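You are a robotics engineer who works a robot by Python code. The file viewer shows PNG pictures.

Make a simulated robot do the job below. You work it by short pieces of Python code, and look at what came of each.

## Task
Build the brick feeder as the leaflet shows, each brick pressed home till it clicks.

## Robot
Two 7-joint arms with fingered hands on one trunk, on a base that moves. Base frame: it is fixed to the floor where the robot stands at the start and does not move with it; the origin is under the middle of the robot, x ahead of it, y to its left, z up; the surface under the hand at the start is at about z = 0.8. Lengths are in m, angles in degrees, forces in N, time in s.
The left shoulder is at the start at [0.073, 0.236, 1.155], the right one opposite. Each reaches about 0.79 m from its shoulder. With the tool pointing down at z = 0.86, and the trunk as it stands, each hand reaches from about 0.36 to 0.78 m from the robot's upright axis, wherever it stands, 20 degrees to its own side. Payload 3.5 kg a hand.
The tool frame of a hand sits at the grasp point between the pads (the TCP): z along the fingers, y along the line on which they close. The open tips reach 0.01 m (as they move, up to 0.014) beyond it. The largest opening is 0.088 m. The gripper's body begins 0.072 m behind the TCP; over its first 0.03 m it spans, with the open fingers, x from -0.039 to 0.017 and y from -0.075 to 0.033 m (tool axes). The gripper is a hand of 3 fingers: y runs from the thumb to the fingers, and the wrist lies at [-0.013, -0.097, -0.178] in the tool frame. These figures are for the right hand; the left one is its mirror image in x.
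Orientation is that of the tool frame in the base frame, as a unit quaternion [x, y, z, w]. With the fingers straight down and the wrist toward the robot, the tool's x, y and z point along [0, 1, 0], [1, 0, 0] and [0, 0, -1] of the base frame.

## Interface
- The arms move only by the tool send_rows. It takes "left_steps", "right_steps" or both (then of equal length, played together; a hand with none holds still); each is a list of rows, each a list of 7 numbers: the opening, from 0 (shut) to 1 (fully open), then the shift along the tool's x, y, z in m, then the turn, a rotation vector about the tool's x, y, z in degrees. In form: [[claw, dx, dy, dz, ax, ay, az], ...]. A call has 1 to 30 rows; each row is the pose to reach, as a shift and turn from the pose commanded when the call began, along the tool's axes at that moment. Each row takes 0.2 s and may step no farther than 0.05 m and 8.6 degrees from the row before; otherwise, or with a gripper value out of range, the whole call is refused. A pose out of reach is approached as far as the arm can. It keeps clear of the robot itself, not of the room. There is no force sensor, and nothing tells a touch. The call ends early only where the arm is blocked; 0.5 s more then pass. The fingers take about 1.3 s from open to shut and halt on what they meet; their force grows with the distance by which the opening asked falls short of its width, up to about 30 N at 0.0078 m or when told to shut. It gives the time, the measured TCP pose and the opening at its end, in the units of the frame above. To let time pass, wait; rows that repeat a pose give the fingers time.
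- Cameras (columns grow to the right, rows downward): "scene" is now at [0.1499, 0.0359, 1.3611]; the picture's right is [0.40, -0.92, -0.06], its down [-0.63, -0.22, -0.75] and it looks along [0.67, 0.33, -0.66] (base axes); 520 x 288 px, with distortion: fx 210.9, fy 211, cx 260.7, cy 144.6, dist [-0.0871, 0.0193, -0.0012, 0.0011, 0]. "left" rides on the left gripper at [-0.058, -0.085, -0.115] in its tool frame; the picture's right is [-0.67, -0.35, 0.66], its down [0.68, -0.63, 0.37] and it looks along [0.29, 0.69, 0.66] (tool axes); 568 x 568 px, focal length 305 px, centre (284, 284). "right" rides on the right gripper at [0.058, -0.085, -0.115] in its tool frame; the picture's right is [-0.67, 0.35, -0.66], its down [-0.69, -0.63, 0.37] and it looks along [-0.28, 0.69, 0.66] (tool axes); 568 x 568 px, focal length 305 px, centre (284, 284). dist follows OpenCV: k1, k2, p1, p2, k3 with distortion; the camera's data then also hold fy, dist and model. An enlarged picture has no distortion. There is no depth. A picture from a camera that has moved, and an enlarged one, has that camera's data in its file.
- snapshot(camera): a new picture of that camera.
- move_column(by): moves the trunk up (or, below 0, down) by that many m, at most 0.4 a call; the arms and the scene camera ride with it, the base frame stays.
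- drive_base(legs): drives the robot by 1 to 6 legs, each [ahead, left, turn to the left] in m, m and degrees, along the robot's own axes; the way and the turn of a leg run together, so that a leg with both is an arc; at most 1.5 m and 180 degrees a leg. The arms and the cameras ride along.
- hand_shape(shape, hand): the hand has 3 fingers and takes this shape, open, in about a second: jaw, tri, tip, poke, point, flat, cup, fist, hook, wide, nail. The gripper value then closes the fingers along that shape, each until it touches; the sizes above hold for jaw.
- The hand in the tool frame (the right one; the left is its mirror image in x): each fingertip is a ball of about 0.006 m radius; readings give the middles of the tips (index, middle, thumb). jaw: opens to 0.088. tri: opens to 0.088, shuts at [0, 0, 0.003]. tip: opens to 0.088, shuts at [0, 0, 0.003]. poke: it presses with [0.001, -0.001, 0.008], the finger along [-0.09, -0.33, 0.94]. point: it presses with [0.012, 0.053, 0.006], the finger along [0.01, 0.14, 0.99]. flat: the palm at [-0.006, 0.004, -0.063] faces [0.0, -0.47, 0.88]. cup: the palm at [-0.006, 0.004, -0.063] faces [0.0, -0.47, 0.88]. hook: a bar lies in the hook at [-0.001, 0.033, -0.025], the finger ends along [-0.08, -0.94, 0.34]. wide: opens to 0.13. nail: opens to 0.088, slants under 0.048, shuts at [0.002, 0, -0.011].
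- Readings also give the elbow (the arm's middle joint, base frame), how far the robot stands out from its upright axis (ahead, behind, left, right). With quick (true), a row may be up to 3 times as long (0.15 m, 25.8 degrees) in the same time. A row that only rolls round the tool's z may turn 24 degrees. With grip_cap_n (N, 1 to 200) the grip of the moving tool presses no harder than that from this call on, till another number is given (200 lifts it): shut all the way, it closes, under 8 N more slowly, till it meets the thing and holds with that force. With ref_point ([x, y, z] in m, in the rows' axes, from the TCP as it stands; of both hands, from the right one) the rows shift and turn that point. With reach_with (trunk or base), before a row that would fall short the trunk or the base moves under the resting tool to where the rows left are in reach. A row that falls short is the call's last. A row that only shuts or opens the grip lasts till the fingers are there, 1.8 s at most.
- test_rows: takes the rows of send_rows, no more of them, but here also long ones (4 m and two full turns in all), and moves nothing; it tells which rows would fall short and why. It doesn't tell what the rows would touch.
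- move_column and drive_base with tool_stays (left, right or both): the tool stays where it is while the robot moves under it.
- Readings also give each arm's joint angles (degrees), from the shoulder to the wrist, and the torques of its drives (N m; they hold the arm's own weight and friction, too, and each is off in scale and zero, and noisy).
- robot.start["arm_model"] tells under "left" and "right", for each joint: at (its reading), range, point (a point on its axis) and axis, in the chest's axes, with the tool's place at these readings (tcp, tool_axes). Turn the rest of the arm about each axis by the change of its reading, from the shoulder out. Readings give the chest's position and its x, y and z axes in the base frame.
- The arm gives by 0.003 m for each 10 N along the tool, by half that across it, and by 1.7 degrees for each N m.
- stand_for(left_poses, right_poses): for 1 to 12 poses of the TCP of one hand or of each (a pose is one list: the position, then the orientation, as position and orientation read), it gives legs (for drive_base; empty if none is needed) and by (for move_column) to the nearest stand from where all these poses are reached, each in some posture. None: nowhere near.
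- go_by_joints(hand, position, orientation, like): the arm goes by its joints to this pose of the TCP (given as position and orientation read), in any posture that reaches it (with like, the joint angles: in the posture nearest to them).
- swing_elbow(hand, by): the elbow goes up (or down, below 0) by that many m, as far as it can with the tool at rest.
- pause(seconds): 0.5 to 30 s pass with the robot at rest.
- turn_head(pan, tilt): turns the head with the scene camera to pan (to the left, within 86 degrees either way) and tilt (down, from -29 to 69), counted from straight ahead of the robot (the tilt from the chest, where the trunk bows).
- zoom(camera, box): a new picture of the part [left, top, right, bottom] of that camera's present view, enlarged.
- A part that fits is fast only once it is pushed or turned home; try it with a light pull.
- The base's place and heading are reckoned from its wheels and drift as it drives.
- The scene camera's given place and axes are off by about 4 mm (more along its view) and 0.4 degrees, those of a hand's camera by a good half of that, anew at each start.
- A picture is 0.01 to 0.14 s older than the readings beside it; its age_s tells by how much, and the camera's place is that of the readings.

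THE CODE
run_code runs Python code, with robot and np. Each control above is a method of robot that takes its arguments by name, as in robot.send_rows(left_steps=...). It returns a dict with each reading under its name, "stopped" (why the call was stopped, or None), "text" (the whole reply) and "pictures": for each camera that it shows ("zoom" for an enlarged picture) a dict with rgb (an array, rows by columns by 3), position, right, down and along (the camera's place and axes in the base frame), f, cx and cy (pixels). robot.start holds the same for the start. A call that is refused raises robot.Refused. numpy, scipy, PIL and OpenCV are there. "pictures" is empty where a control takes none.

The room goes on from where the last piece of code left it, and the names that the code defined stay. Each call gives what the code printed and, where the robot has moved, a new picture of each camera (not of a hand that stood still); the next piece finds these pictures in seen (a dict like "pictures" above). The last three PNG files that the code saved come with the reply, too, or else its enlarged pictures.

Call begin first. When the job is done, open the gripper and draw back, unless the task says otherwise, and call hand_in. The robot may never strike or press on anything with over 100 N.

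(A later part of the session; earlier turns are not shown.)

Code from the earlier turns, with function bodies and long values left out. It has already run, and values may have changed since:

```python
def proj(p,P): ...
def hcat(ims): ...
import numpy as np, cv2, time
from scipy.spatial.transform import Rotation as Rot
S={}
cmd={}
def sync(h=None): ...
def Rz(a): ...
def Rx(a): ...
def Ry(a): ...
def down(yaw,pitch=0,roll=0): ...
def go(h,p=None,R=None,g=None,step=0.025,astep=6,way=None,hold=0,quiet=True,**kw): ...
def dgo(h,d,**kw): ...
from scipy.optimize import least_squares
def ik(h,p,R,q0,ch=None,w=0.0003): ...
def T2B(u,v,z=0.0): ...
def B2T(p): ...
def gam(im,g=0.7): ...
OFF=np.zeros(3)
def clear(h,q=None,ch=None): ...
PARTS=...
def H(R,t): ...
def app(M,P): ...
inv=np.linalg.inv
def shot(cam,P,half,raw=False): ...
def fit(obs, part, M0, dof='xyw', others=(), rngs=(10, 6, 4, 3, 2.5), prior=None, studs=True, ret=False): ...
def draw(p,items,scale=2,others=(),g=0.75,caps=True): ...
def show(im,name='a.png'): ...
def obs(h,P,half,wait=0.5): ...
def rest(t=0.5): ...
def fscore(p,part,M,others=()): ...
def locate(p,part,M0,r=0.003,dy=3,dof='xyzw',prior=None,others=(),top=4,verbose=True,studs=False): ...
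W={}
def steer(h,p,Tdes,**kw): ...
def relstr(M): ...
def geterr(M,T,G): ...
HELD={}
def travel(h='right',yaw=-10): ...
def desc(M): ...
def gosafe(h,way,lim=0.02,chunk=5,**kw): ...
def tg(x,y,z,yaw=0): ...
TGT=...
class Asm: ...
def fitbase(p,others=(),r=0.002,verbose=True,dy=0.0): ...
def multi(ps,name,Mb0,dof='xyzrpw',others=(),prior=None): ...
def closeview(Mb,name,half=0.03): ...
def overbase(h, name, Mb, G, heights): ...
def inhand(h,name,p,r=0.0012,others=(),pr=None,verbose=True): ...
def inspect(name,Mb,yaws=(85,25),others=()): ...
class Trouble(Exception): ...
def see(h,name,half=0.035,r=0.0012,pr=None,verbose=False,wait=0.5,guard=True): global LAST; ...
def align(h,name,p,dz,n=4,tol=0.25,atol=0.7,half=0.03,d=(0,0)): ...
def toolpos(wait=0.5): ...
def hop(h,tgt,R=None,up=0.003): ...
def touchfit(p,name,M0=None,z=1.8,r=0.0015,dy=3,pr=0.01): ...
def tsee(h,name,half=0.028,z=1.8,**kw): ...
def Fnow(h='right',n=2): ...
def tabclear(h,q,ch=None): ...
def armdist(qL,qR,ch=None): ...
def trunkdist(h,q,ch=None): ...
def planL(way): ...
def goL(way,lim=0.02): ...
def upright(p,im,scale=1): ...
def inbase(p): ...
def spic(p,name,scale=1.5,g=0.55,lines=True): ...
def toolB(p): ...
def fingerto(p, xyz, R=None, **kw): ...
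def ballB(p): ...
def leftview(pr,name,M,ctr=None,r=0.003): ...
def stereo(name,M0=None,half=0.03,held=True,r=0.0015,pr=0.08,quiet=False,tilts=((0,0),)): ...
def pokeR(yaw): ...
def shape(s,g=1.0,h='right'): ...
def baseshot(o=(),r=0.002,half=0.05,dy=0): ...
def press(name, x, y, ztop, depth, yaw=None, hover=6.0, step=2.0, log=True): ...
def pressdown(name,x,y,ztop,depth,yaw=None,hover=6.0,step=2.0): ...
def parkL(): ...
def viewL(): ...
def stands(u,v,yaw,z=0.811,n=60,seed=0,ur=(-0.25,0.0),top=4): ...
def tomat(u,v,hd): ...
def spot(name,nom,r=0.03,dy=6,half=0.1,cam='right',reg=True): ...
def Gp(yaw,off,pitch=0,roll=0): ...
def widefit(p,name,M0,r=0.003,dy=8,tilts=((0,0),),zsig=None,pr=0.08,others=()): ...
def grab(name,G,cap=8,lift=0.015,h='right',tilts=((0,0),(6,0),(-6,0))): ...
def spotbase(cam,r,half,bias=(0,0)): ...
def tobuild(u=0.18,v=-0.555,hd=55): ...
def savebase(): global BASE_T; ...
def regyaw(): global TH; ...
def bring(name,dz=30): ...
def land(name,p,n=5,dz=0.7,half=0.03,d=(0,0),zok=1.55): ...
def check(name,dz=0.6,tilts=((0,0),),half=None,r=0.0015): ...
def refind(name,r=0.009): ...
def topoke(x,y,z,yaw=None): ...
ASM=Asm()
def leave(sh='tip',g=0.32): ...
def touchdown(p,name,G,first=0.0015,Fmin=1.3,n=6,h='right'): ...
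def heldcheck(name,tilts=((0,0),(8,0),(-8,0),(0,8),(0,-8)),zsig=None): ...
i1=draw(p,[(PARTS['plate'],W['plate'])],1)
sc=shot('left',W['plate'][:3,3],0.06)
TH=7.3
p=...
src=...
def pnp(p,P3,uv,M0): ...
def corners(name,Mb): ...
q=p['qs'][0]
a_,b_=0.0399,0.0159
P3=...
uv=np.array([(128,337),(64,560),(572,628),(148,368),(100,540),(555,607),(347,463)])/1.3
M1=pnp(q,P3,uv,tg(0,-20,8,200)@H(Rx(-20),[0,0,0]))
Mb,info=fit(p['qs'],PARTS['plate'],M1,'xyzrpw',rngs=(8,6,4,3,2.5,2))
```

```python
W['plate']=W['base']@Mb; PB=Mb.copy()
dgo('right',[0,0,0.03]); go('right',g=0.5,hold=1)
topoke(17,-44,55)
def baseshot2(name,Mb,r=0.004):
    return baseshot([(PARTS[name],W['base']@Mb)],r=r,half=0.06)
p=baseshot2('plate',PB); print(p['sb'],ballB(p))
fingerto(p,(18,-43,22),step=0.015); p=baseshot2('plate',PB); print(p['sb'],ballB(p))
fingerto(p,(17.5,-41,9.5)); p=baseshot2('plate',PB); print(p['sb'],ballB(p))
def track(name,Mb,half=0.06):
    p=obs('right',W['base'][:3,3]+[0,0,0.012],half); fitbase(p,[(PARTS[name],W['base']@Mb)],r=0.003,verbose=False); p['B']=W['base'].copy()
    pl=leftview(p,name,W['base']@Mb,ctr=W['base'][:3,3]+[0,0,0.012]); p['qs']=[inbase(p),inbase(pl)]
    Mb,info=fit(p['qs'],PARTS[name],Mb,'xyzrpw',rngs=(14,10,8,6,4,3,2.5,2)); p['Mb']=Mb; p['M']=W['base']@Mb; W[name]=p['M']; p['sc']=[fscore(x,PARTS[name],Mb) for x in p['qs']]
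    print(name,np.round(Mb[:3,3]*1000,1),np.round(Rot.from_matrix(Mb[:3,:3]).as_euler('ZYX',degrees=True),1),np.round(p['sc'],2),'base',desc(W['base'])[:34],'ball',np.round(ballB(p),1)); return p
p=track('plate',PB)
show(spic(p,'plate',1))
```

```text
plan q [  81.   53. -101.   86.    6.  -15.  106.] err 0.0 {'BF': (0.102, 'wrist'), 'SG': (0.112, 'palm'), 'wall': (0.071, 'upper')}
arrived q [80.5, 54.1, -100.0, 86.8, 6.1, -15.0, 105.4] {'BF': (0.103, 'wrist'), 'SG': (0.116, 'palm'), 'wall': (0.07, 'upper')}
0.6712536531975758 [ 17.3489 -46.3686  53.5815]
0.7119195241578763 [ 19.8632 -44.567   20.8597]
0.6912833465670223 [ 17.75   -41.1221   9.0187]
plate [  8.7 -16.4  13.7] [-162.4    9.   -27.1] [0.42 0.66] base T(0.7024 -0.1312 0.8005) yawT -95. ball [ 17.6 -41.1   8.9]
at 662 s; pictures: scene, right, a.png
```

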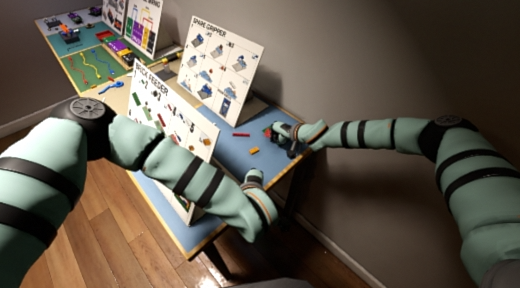

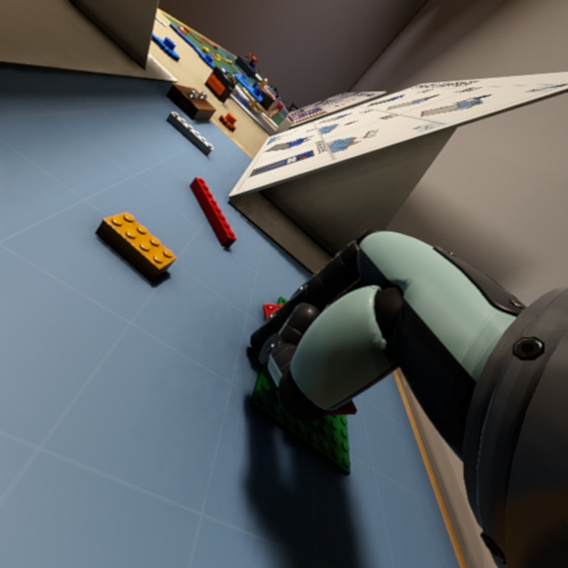

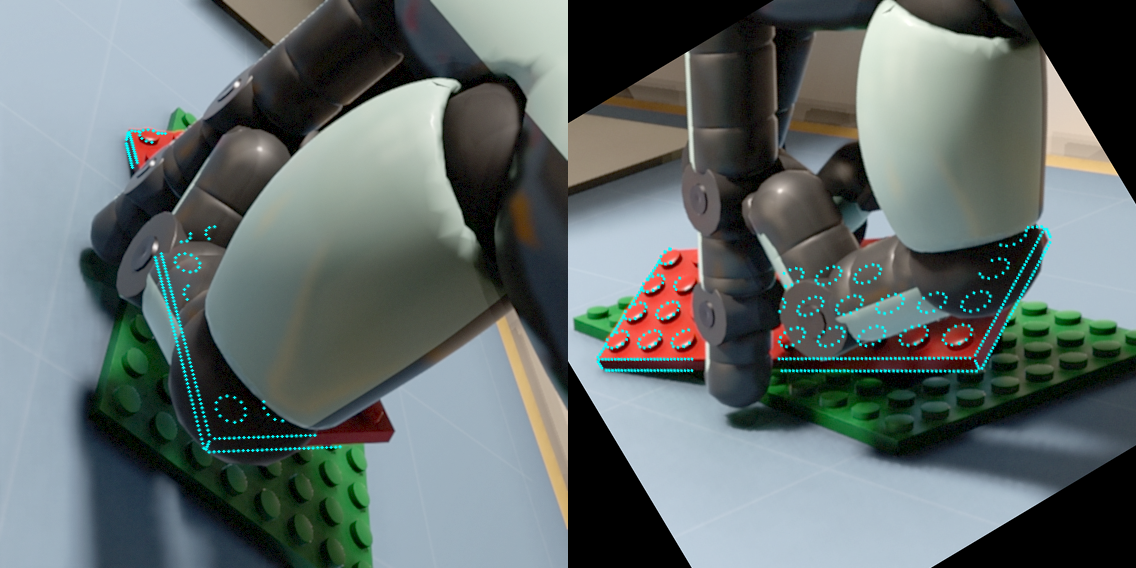

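```python
Bx=W['base'][:3,:3]; ims=[]
for d in [(-1.7,4.7,1.0),(-1.4,3.8,1.5),(-1.4,3.8,1.0)]:
    dgo('right',Bx@np.array(d)/1000,step=0.002); rest()
    pl=shot('left',W['base'][:3,3]+[0,0,0.012],0.055); ims.append(upright(pl,gam(pl['rgb']))[100:470])
show(hcat(ims))
```

```text
at 666 s; pictures: scene, right, a.png
```

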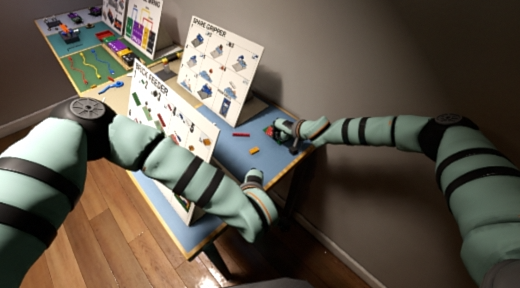

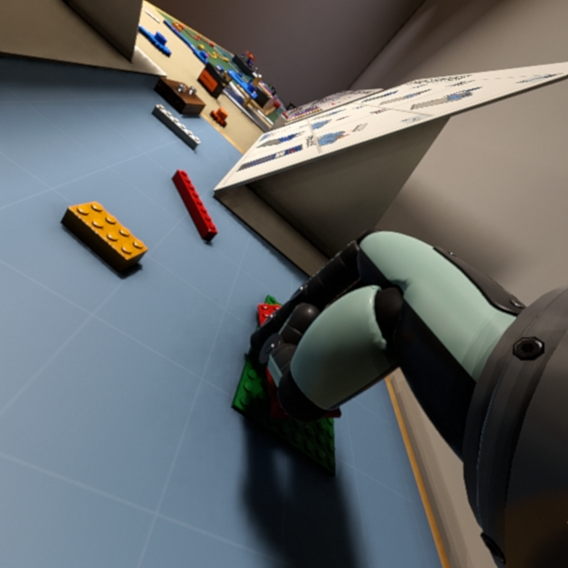

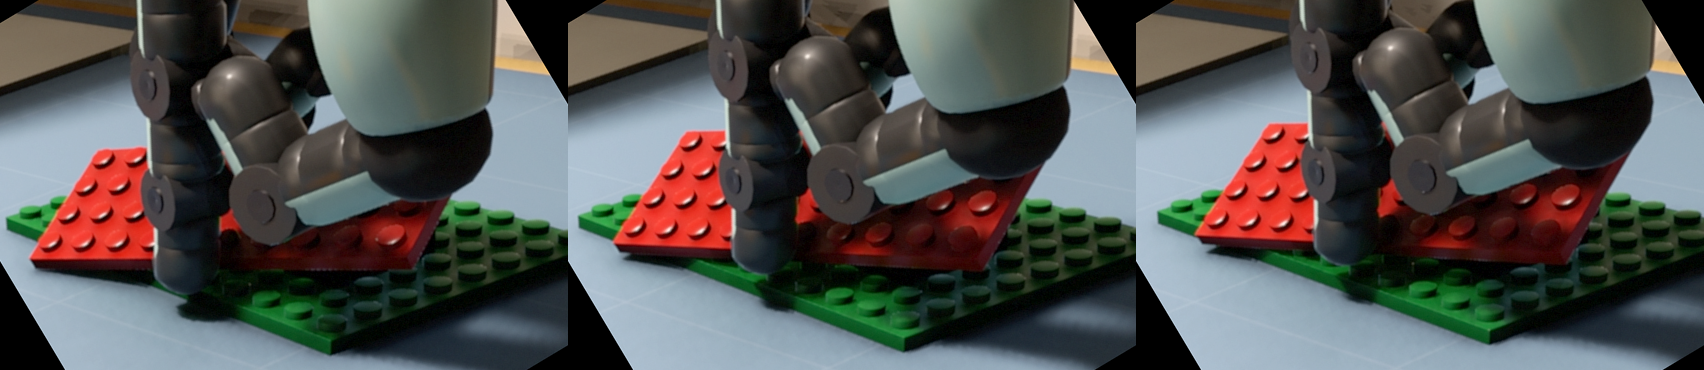

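```python
ims=[]
for d in [(0,0,4),(0,0,4),(0.5,-3,20)]:
    dgo('right',Bx@np.array(d)/1000,step=0.002 if d[2]<10 else 0.006); rest()
    pl=shot('left',W['base'][:3,3]+[0,0,0.012],0.055); ims.append(upright(pl,gam(pl['rgb']))[100:470])
show(hcat(ims))
```

```text
at 670 s; pictures: scene, right, a.png
```

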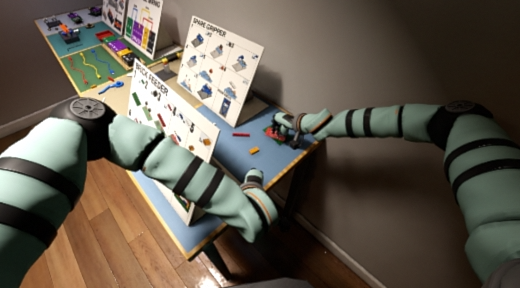

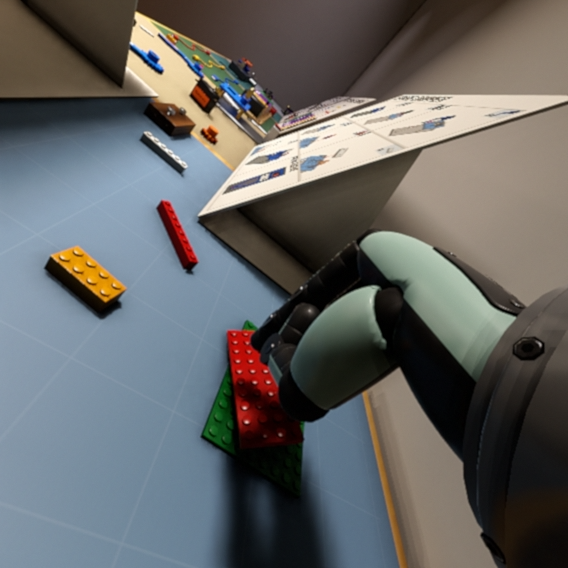

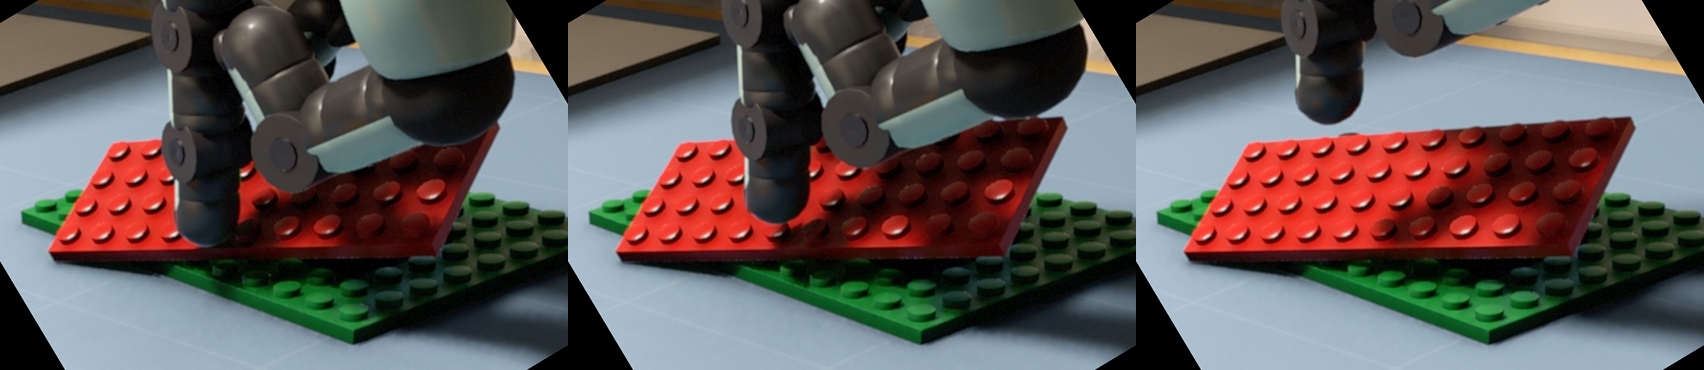

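```python
dgo('right',[0,0,0.02]); shape('tip'); go('right',g=0.52,hold=1)
gosafe('right',[(app(W['base'],[0.022,-0.022,0.06]),down(TH+15,-15))])
p=obs('right',W['base'][:3,3],0.065); W['base']=locate(p,ASM,W['base'],r=0.009,dy=4,prior=dict(z=0.001),top=5,others=[(PARTS['plate'],W['base']@PB)])
p=track('plate',PB); PB=p['Mb']; print(corners('plate',PB))
G=Gp(-90,[-0.022,0,0.0016+0.003+0.0008]); Td=W['plate']@G; print(desc(Td))
q,e=ik('right',Td[:3,3],Td[:3,:3],S['right_joint angles']); print(np.round(q),e,clear('right',q),tabclear('right',q),armdist(np.array(S['left_joint angles']),q))
show(spic(p,'plate',1))
```

```text
plan q [  85.   33.  -95.   77.   68. -100.  148.] err 0.0 {'SG': (0.099, 'fing'), 'wall': (0.074, 'upper'), 'BF': (0.064, 'wrist')}
arrived q [87.9, 33.5, -99.7, 79.2, 70.8, -98.3, 150.8] {'BF': (0.062, 'wrist'), 'SG': (0.108, 'fing'), 'wall': (0.082, 'upper')}
asm T(0.7062 -0.1302 0.8003) yawT -94.88 pitch 0.00 roll 0.00 {'n': 804, 'inl': 588, 'rms': 0.62, 'sig': array([0.17, 0.06, 0.17, 0.08])} [0.78, 0.78, 0.78, 0.78, 0.78]
plate [  7.5 -15.2  13.2] [-161.3    9.   -26.5] [0.96 0.83] base T(0.7063 -0.1303 0.8003) yawT -94. ball [14.6  1.1 65.2]
[[ 39.3  10.5  26.5]
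 [-35.4 -14.7  13.9]
 [-35.4 -16.2  16.8]
 [ 39.3   9.   29.3]
 [ 50.5 -15.8  12.5]
 [-24.2 -41.   -0.1]
 [-24.1 -42.5   2.7]
 [ 50.5 -17.3  15.3]]
T(0.6931 -0.1574 0.8217) yawT 103.75 pitch 9.05 roll 153.47
[  83.   23. -106.   65.   66. -104.  151.] 1.6332146494019535e-06 {'BF': (0.083, 'wrist'), 'SG': (0.119, 'palm'), 'wall': (0.09, 'fing')} (0.001, 'thumb') -0.00659006020235732
at 678 s; pictures: scene, right, a.png
```

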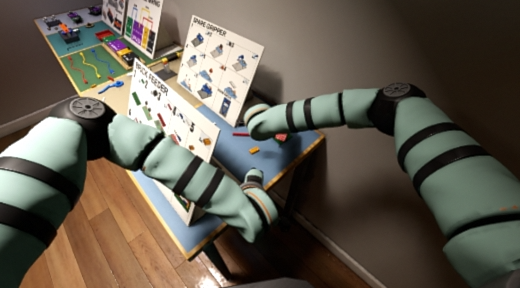

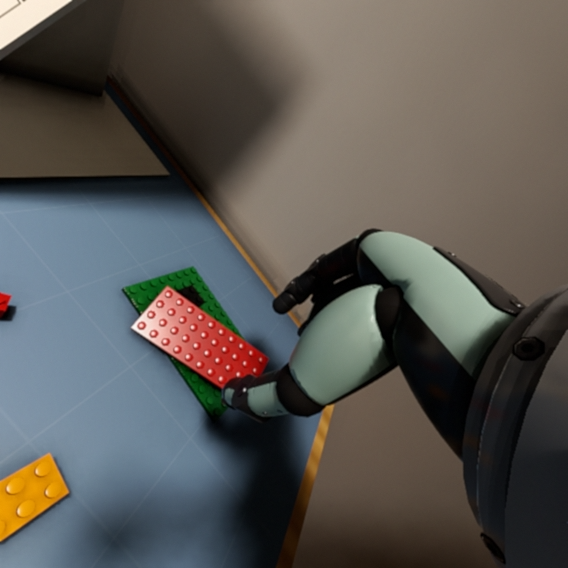

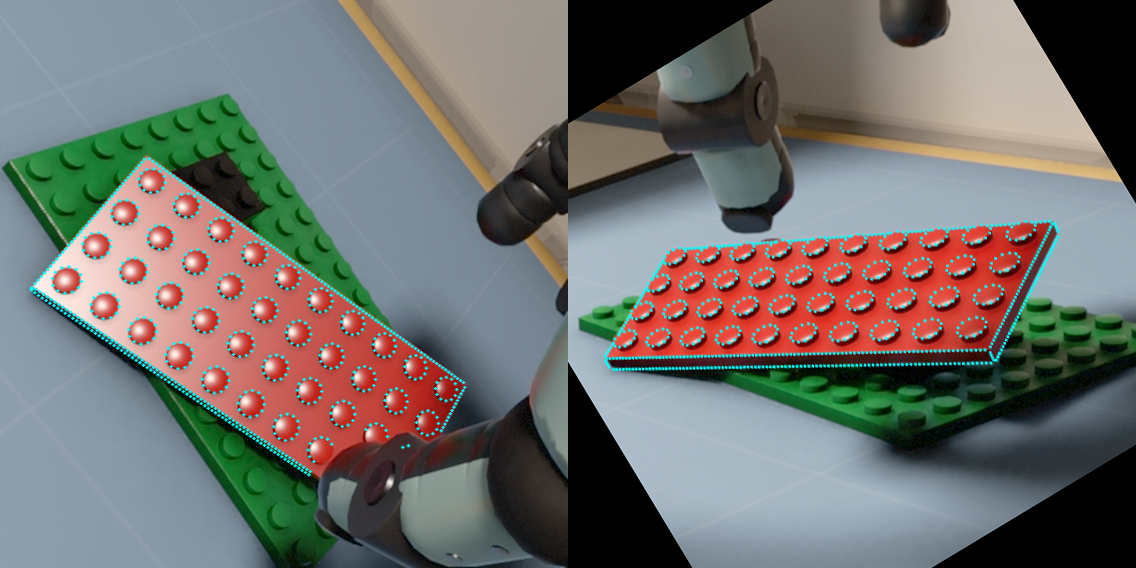

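```python
sync('left'); goL([(cmd['left'][0]+T2B(-0.01,-0.03,0.0),None)])
for ro in(0,-9,-15):
    G=Gp(-90,[-0.030,-0.002,0.0059],roll=ro); Td=W['plate']@G
    q,e=ik('right',Td[:3,3],Td[:3,:3],S['right_joint angles']); print(ro,np.round(q),round(e,3),clear('right',q),tabclear('right',q),round(armdist(np.array(S['left_joint angles']),q),3))
show(np.zeros((8,8,3),np.uint8))
```

```text
ikerr 0.000 leaf 0.087 table 0.067 arm 0.042 trunk 0.018 margin 20 [  96.   13. -105.  114.   70. -114.  152.]
left arrived [95.8, 13.2, -104.8, 115.2, 70.9, -116.0, 152.5] [0.092 0.074 0.042]
0 [  83.   24. -106.   67.   66. -105.  152.] 0.0 {'BF': (0.085, 'wrist'), 'SG': (0.127, 'palm'), 'wall': (0.087, 'fing')} (0.003, 'thumb') 0.022
-9 [  83.   18. -105.   56.   72. -109.  145.] 0.0 {'BF': (0.082, 'wrist'), 'SG': (0.112, 'cam'), 'wall': (0.087, 'fing')} (0.003, 'thumb') 0.027
-15 [  82.   13. -104.   47.   74. -112.  139.] 0.0 {'BF': (0.082, 'wrist'), 'SG': (0.1, 'cam'), 'wall': (0.087, 'fing')} (0.002, 'thumb') 0.022
at 679 s; pictures: scene, left, a.png
```

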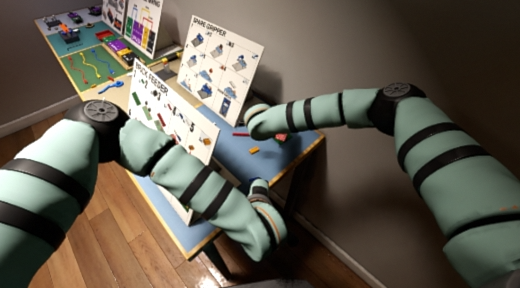

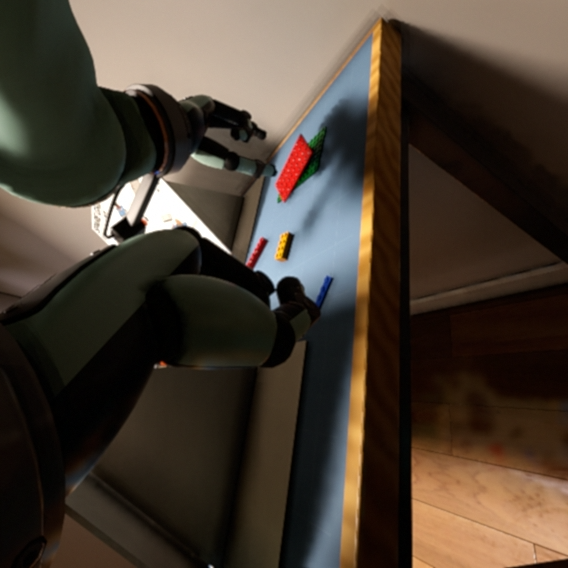

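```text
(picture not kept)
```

```python
G=Gp(-90,[-0.030,-0.002,0.0059],roll=-4)
go('right',g=0.45,hold=1)
def along(name,G,d): return W[name]@H(np.eye(3),[0,0,d])@G
Td=along('plate',G,0.025); gosafe('right',[(Td[:3,3],Td[:3,:3])])
for d in(0.010,0.003,0.0):
    p=track('plate',PB); PB=p['Mb']; print('   ',relstr(geterr(W['plate'],p['tool'],G)),round(armdist(np.array(S['left_joint angles']),np.array(S['right_joint angles'])),3))
    if min(p['sc'])<0.5: break
    steer('right',p,along('plate',G,d),step=0.006)
p=track('plate',PB); PB=p['Mb']; print('   ',relstr(geterr(W['plate'],p['tool'],G)),np.round(app(inv(W['plate'])@p['tool'],p['tips'][[0,2]])*1000,1))
show(spic(p,'plate',1.3))
```

```text
plan q [  86.   23. -105.   68.   73. -112.  152.] err 0.0 {'BF': (0.061, 'wrist'), 'SG': (0.119, 'palm'), 'wall': (0.101, 'fing')}
arrived q [86.3, 24.1, -104.6, 70.0, 73.8, -113.5, 153.1] {'BF': (0.057, 'wrist'), 'SG': (0.122, 'palm'), 'wall': (0.105, 'fing')}
plate [  7.5 -15.1  13.1] [-161.3    9.   -26.6] [0.84 0.85] base T(0.7067 -0.1302 0.8001) yawT -94. ball [25.6  4.5 55.9]
    mm [-0.41  0.01 25.51] deg [-0.21 -0.05 -0.02] 0.022
plate [  7.5 -15.1  13.2] [-161.2    8.9  -26.6] [0.84 0.86] base T(0.7059 -0.1296 0.7998) yawT -94. ball [25.  11.8 41.9]
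    mm [-0.01 -0.1   9.64] deg [-0.18 -0.08  0.01] 0.023
plate [  8.1 -16.   13.5] [-161.1    8.9  -26.5] [0.84 0.84] base T(0.7067 -0.1295 0.8000) yawT -94. ball [25.2 13.2 36.8]
    mm [0.59 0.31 4.13] deg [0.31 0.38 0.06] 0.025
right at [ 0.6873 -0.0669  0.8278] err mm [-1.2  0.6  4.5] deg [-0.15 -0.21  0.16] w 0.0388 elbow [0.6229, -0.3252, 1.1037]
plate [  7.5 -15.2  13.2] [-161.3    9.   -26.3] [0.82 0.85] base T(0.7058 -0.1296 0.8006) yawT -94. ball [25.2 15.8 34.7]
    mm [-0.23 -0.18  1.48] deg [-0.23 -0.02  0.04] [[-29.7 -28.8   4.8]
 [-30.4  23.    6. ]]
at 686 s; pictures: scene, right, a.png
```

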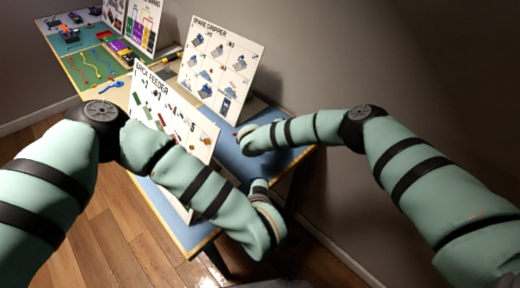

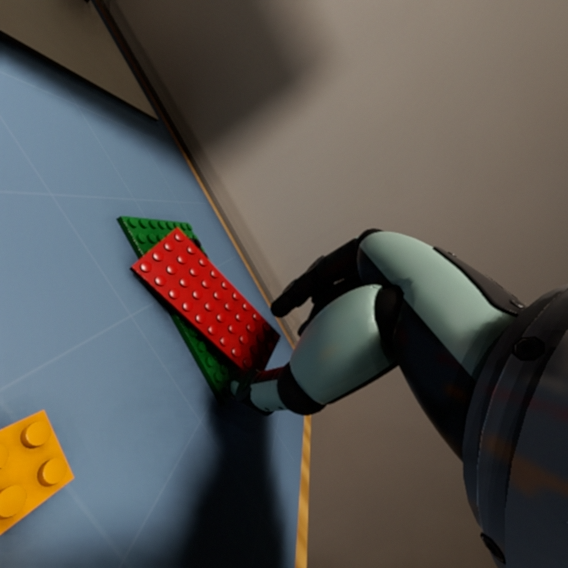

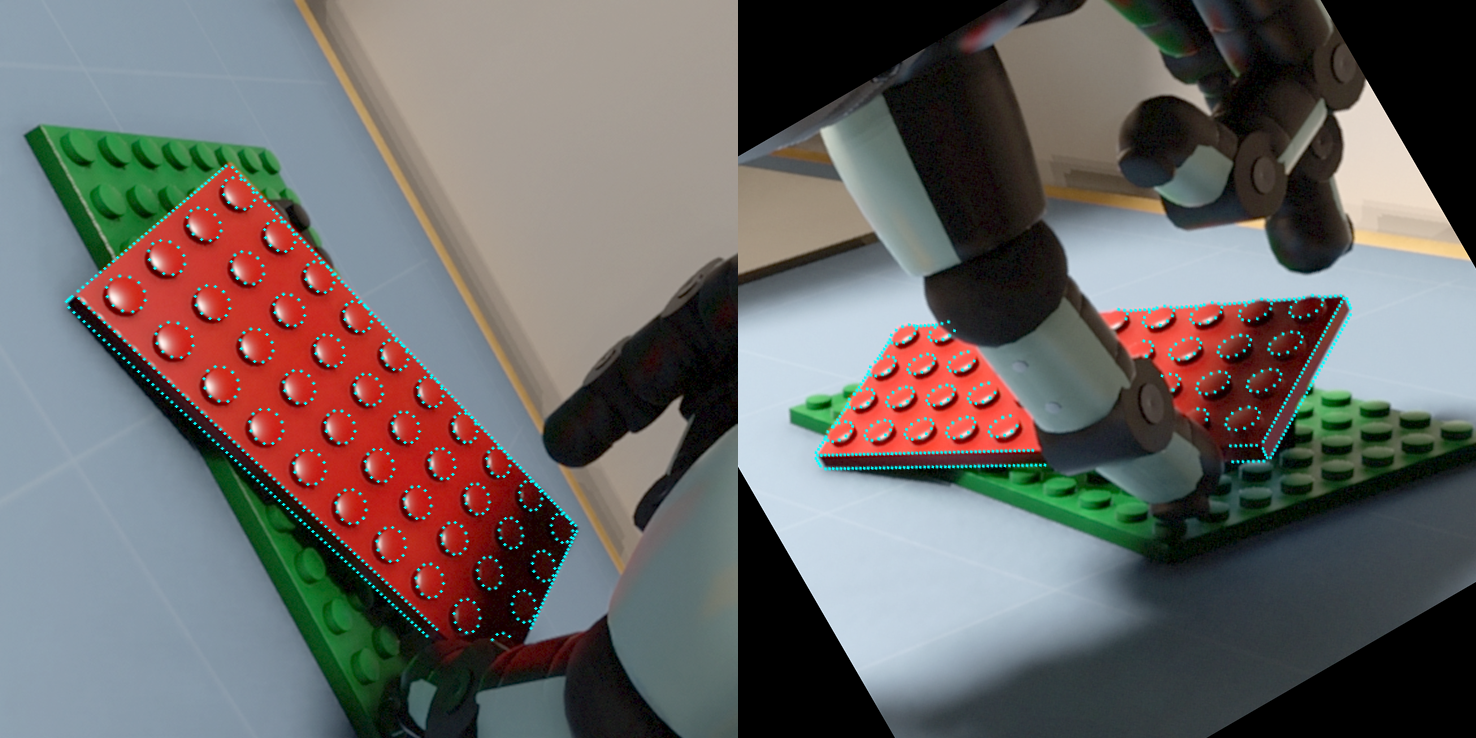

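```python
M0=W['plate'].copy(); c0=cmd['right'][0]-[0,0,-0.0035]
def goto_part(M0,G,bias):
    T=M0@G; return go('right',T[:3,3]+bias,step=0.002)
bias=np.array([0.0012,-0.0006,-0.001])
goto_part(M0,Gp(-90,[-0.030,-0.002,0.0078],roll=-4),bias)
goto_part(M0,Gp(-90,[-0.030,-0.0045,0.0062],roll=-4),bias)
goto_part(M0,Gp(-90,[-0.030,-0.0062,0.0046],roll=-4),bias)
p=track('plate',PB); PB=p['Mb']; print(np.round(app(inv(W['plate'])@p['tool'],p['tips'][[0,2]])*1000,1),np.round((cmd['right'][0]-p['tool'][:3,3])*1000,1))
show(spic(p,'plate',1.3))
```

```text
right at [ 0.6923 -0.0666  0.8277] err mm [-0.2 -0.7  3.4] deg [-0.25  0.02  0.03] w 0.0407 elbow [0.625, -0.3271, 1.1077]
plate [  7.1 -16.2  13. ] [-155.3   10.6  -21.9] [0.83 0.87] base T(0.7066 -0.1306 0.8011) yawT -94. ball [24.3 20.9 34.5]
[[-34.6 -30.4   4.5]
 [-29.4  22.1   1.4]] [-0.3  1.1 -2.1]
at 689 s; pictures: scene, right, a.png
```

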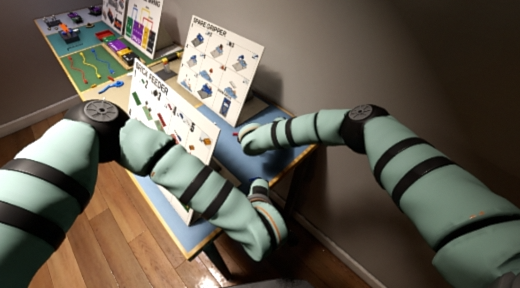

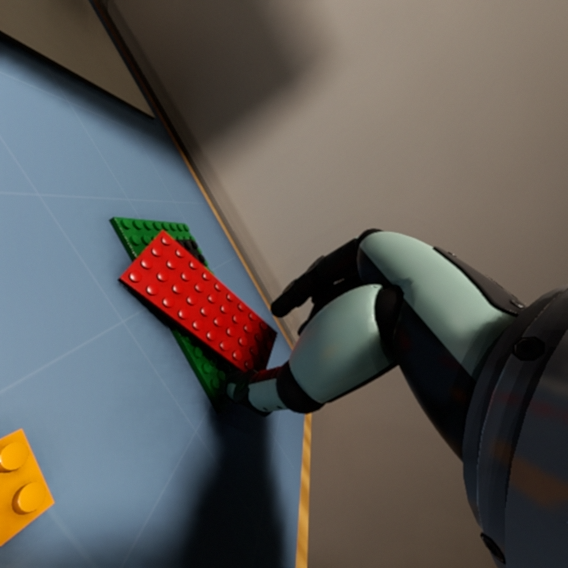

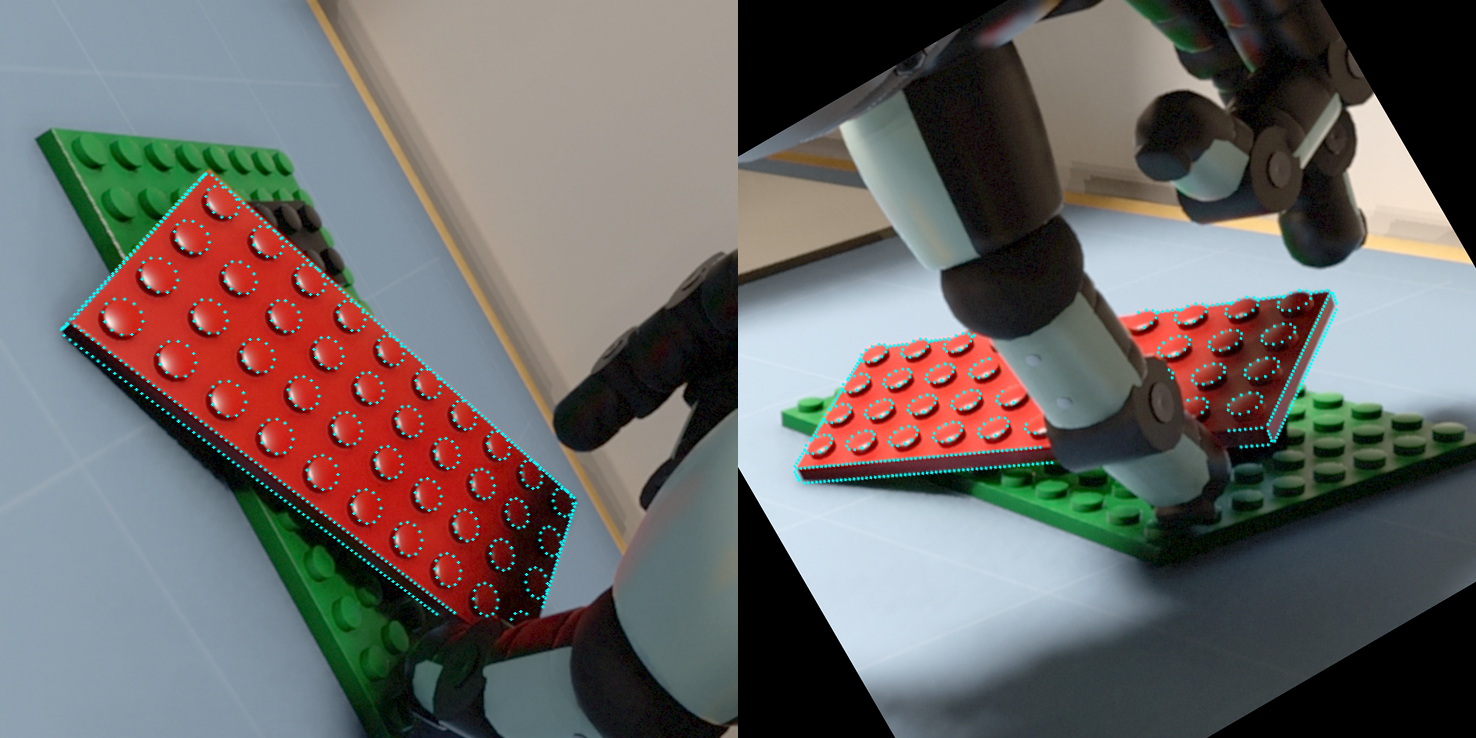

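```python
G=Gp(-90,[-0.029,-0.0038,0.0049],roll=-4); T=W['plate']@G
go('right',T[:3,3]+bias,T[:3,:3]@p['tool'][:3,:3].T@cmd['right'][1],step=0.002,astep=2)
p=track('plate',PB); PB=p['Mb']; print(np.round(app(inv(W['plate'])@p['tool'],p['tips'][[0,2]])*1000,1),np.round((cmd['right'][0]-p['tool'][:3,3])*1000,1))
tp=app(inv(W['plate'])@p['tool'],p['tips'][[0,2]])*1000
if abs(tp[:,2]-1.6).max()<2.0 and abs(tp[0,0]-tp[1,0])<4:
    go('right',g=0.0,hold=2,grip_cap_n=5)
    p=track('plate',PB); PB=p['Mb']; print(p['w'],np.round(app(inv(W['plate'])@p['tool'],p['tips'][[0,2]])*1000,1),np.round((cmd['right'][0]-p['tool'][:3,3])*1000,1))
show(spic(p,'plate',1.3))
```

```text
plate [  6.6 -17.3  12.3] [-151.8   11.2  -18.1] [0.82 0.87] base T(0.7054 -0.1327 0.8007) yawT -94. ball [20.1 21.3 31.4]
[[-33.3 -30.2   3.6]
 [-30.7  22.2   0.4]] [-0.1  2.5 -0.4]
at 690 s; pictures: scene, right, a.png
```

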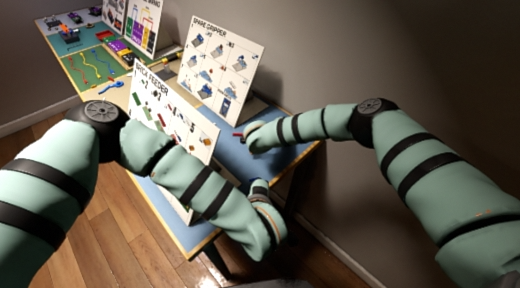

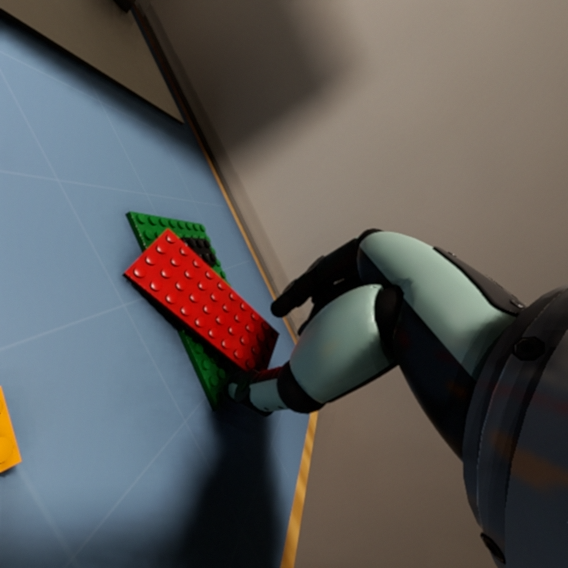

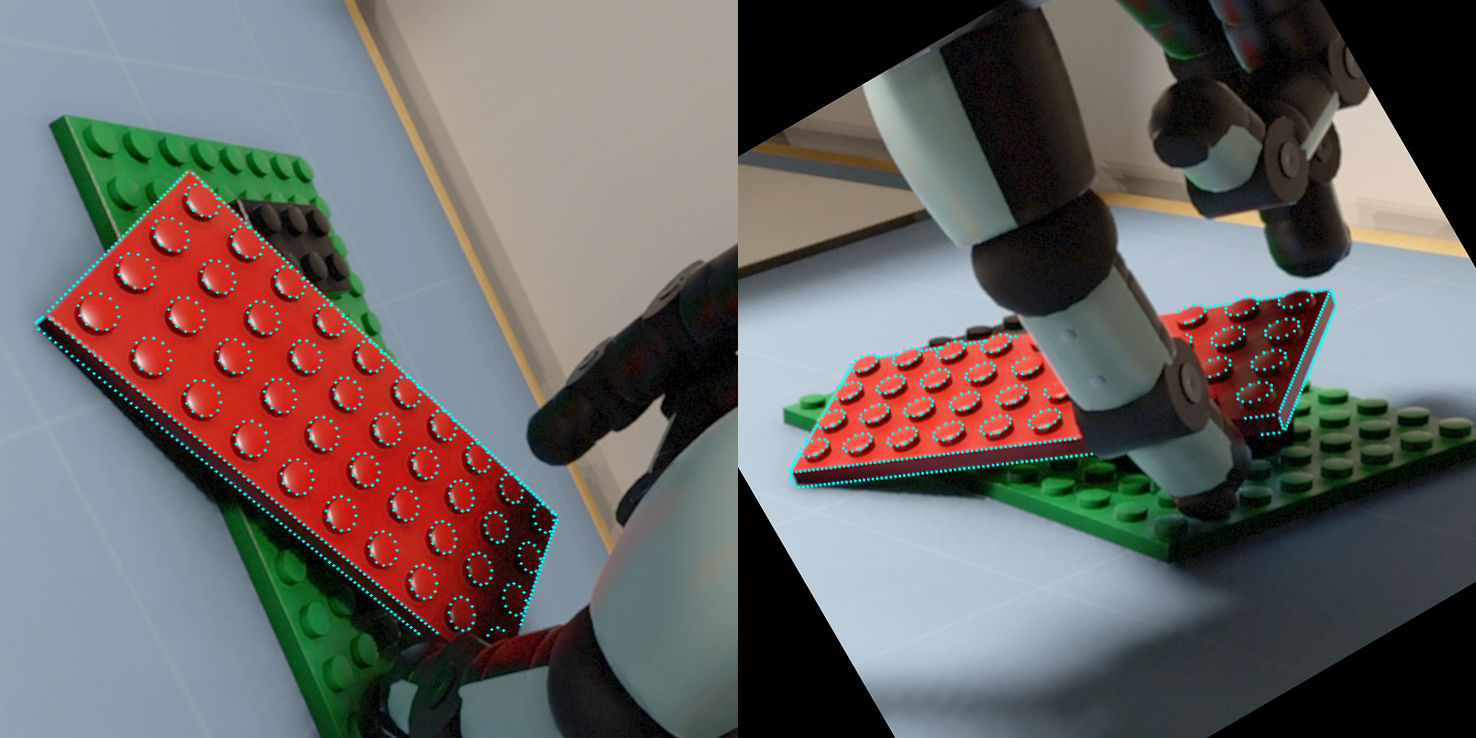

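```python
G=Gp(-90,[-0.0305,0.0003,0.0042],roll=-4); T=W['plate']@G
pe=T[:3,3]+cmd['right'][0]-p['tool'][:3,3]; Re=T[:3,:3]@p['tool'][:3,:3].T@cmd['right'][1]
go('right',pe,Re,step=0.003,astep=3)
go('right',g=0.37,hold=1)
p=track('plate',PB); PB=p['Mb']; tp=app(inv(W['plate'])@p['tool'],p['tips'][[0,2]])*1000; print(p['w'],np.round(tp,1),np.round((cmd['right'][0]-p['tool'][:3,3])*1000,1))
if abs(tp[:,2]-1.6).max()<2.0 and abs(tp[0,0]-tp[1,0])<4:
    go('right',g=0.0,hold=2,grip_cap_n=5)
    p=track('plate',PB); PB=p['Mb']; print(p['w'],np.round(app(inv(W['plate'])@p['tool'],p['tips'][[0,2]])*1000,1),np.round((cmd['right'][0]-p['tool'][:3,3])*1000,1))
show(spic(p,'plate',1.3))
```

```text
plate [  5.6 -17.8  12.5] [-149.4   11.7  -17.4] [0.82 0.88] base T(0.7054 -0.1322 0.8002) yawT -95. ball [20.2 13.7 26.2]
0.032 [[-30.8 -21.    1.3]
 [-30.7  22.4   1.3]] [-0.4  0.9 -0.7]
plate [  5.7 -18.2  12.5] [-149.2   11.3  -16.3] [0.81 0.88] base T(0.7058 -0.1321 0.8002) yawT -95. ball [21.  12.4 24.6]
0.0252 [[-30.6 -19.4   0.7]
 [-30.7  20.3   0.7]] [-0.4  0.9 -0.7]
at 694 s; pictures: scene, right, a.png
```

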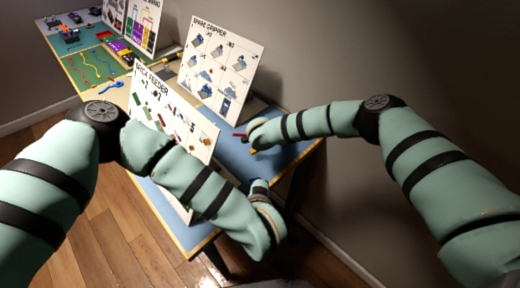

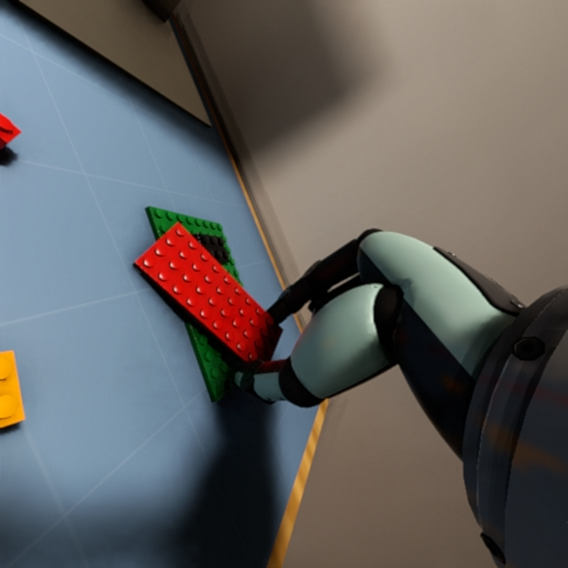

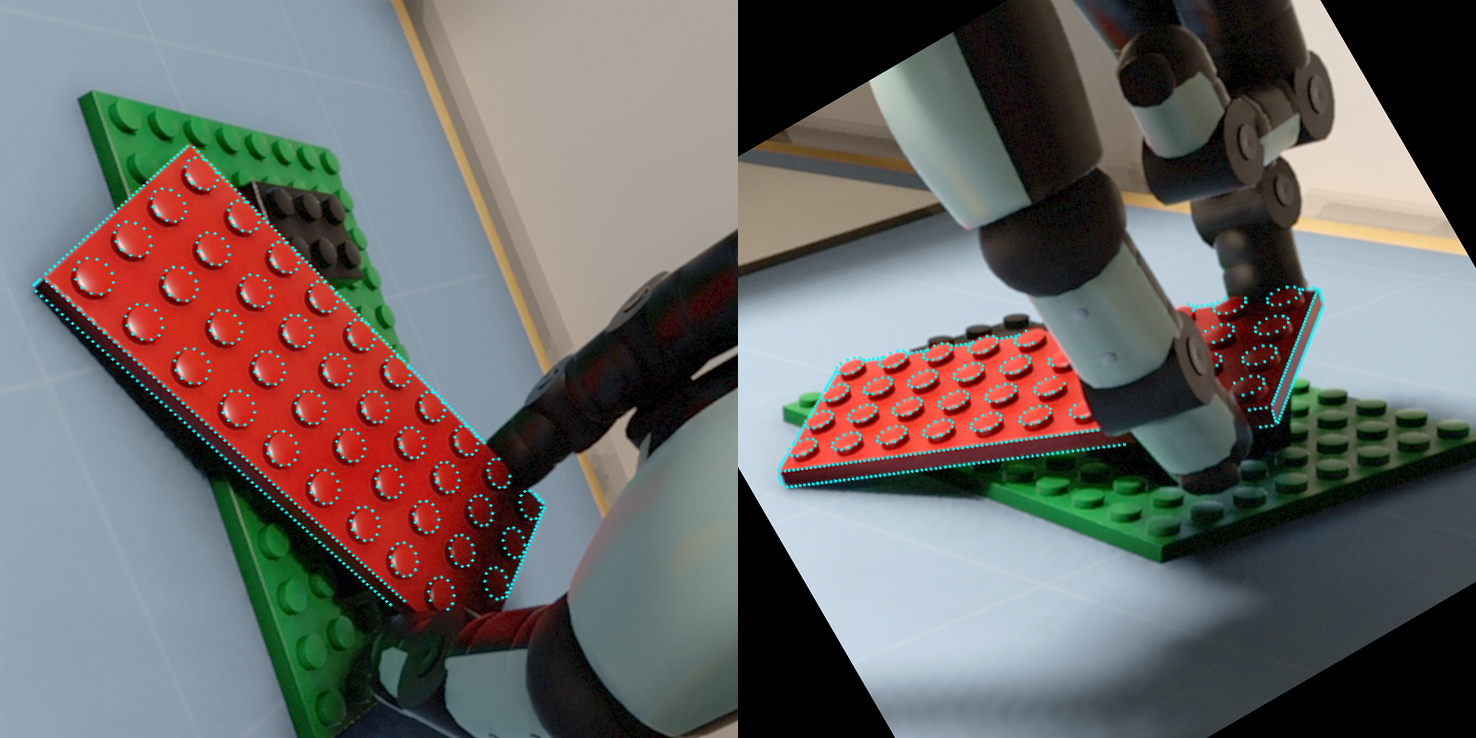

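```python
HELD['right']=inv(p['tool'])@W['plate']
def carry(p,Mb_des,**kw): return steer('right',p,W['base']@Mb_des@inv(HELD['right']),**kw)
Md=H(Rz(-152),[0.006,-0.016,0.024]); carry(p,Md,step=0.003,astep=3)
p=track('plate',inv(W['base'])@H(cmd['right'][1],cmd['right'][0])@HELD['right']); PB=p['Mb']
print(p['w'],np.round(app(inv(W['plate'])@p['tool'],p['tips'][[0,2]])*1000,1))
show(spic(p,'plate',1))
```

```text
plate [  3.7 -17.   23. ] [-154.1   -1.    -0.4] [0.34 0.42] base T(0.7085 -0.1311 0.8002) yawT -96. ball [26.4 14.3 26.7]
0.0275 [[-34.  -18.4   4.1]
 [-35.4  21.3   2.9]]
at 697 s; pictures: scene, right, a.png
```

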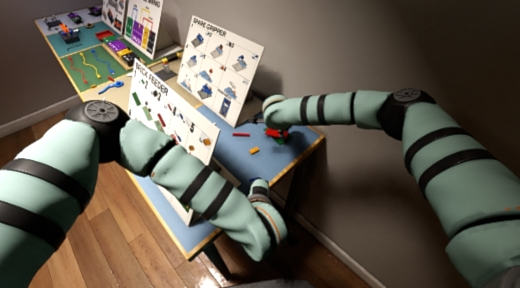

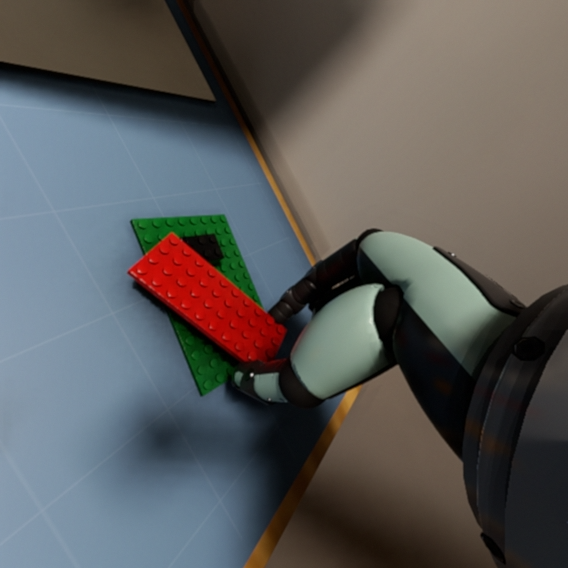

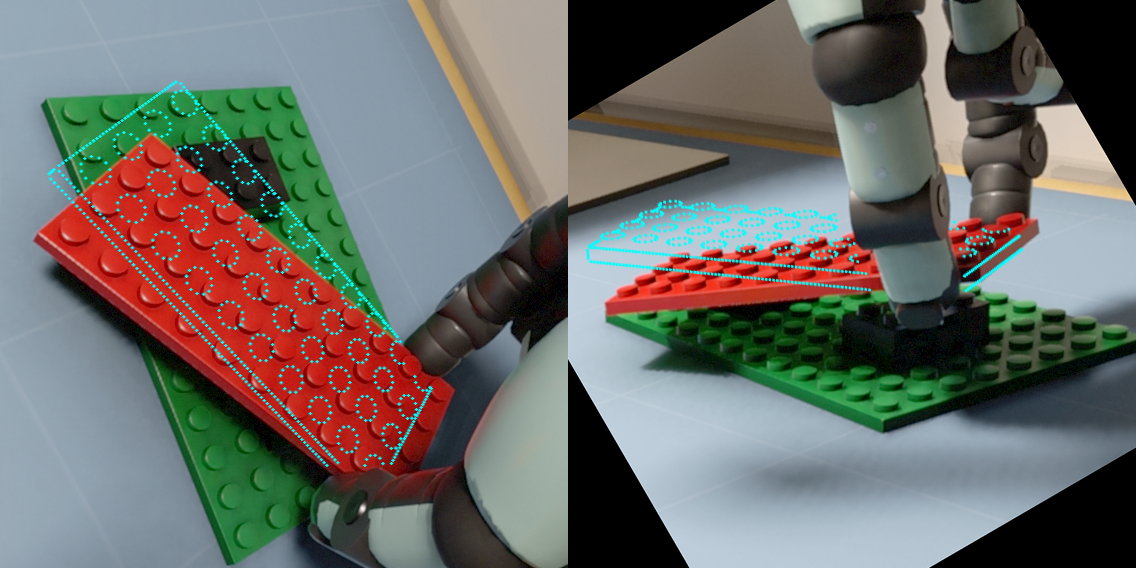

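```python
def droopfit(name,x0,angles=(0,5,10,15,20)):
    p=obs('right',W['base'][:3,3]+[0,0,0.015],0.06); M0=p['tool']@HELD['right']; best=None
    W['base']=locate(p,ASM,W['base'],r=0.004,dy=2,prior=dict(z=0.001),top=3,others=[(PARTS[name],M0)],verbose=False,studs=True); p['B']=W['base'].copy()
    pl=leftview(p,name,M0,ctr=W['base'][:3,3]+[0,0,0.012]); p['qs']=[inbase(p),inbase(pl)]
    for a in angles:
        Mb=inv(W['base'])@M0@H(np.eye(3),[x0,0,0])@H(Ry(a),[0,0,0])@H(np.eye(3),[-x0,0,0])
        Mb,info=fit(p['qs'],PARTS[name],Mb,'xyzrpw',rngs=(10,8,6,4,3,2.5,2)); s=[fscore(x,PARTS[name],Mb) for x in p['qs']]
        if best is None or sum(s)>sum(best[0]): best=(s,Mb)
    Mb=best[1]; p['Mb']=Mb; p['M']=W[name]=W['base']@Mb; p['sc']=best[0]; HELD['right']=inv(p['tool'])@W[name]
    print(name,np.round(Mb[:3,3]*1000,1),np.round(Rot.from_matrix(Mb[:3,:3]).as_euler('ZYX',degrees=True),1),np.round(p['sc'],2),desc(W['base'])[:34],'tips',np.round(app(inv(HELD['right']),p['tips'][[0,2]])*1000,1).tolist(),p['w']); return p
p=droopfit('plate',-0.03); print(corners('plate',p['Mb'])[[0,1,4,5]])
show(spic(p,'plate',1))
```

```text
plate [  9.1 -17.1  19.5] [-151.7    9.4   -0.7] [0.82 0.95] T(0.7084 -0.1311 0.8002) yawT -96. tips [[-30.8, -19.5, 1.9], [-30.3, 20.2, 0.9]] 0.0275
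[[ 36.2  15.5  26.3]
 [-33.1 -21.7  13.2]
 [ 51.3 -12.4  25.9]
 [-18.  -49.7  12.8]]
at 697 s; pictures: scene, a.png
```

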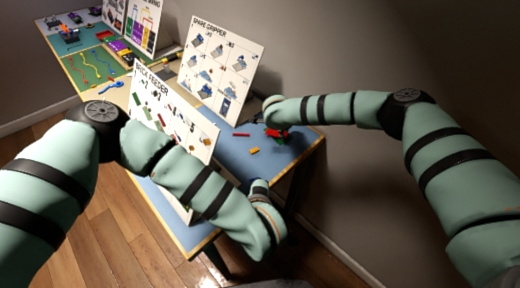

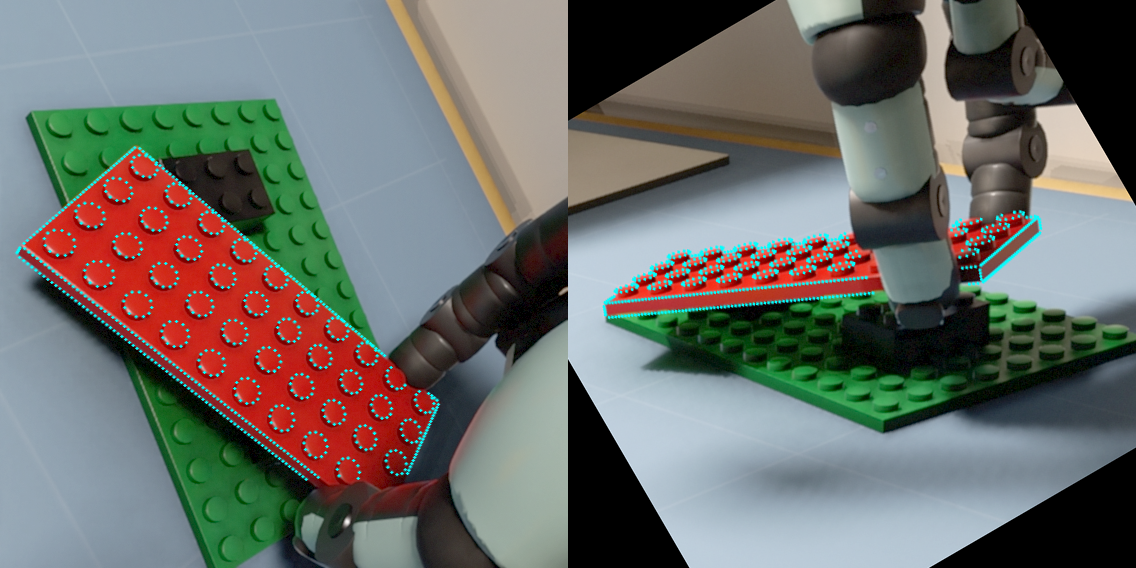

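```python
carry(p,H(Rz(-152),[0.008,-0.016,0.025]),step=0.003,astep=2)
p=droopfit('plate',-0.03,(0,5,10))
if min(p['sc'])>0.6 and corners('plate',p['Mb'])[:,2].min()>16.5:
    carry(p,H(Rz(-180),[0,0,0.023]),step=0.004,astep=3); p=droopfit('plate',-0.03,(0,5,10)); print(clear('right'),S['right_joint angles'])
show(spic(p,'plate',1))
```

```text
plate [  7.6 -15.4  24.3] [-151.7    0.8   -0.1] [0.83 0.94] T(0.7086 -0.1313 0.8003) yawT -96. tips [[-30.8, -19.3, 2.1], [-30.2, 20.4, 1.1]] 0.0275
plate [-0.2 -1.8 19.9] [-177.6    2.6    0.1] [0.81 0.88] T(0.7077 -0.1318 0.8001) yawT -96. tips [[-31.0, -19.4, 2.5], [-31.4, 21.0, 1.3]] 0.0251
{'BF': (0.116, 'wrist'), 'SG': (0.097, 'cam'), 'wall': (0.071, 'palm')} [84.3, 32.1, -95.2, 64.6, 84.2, -92.7, 153.8]
at 702 s; pictures: scene, right, a.png
```

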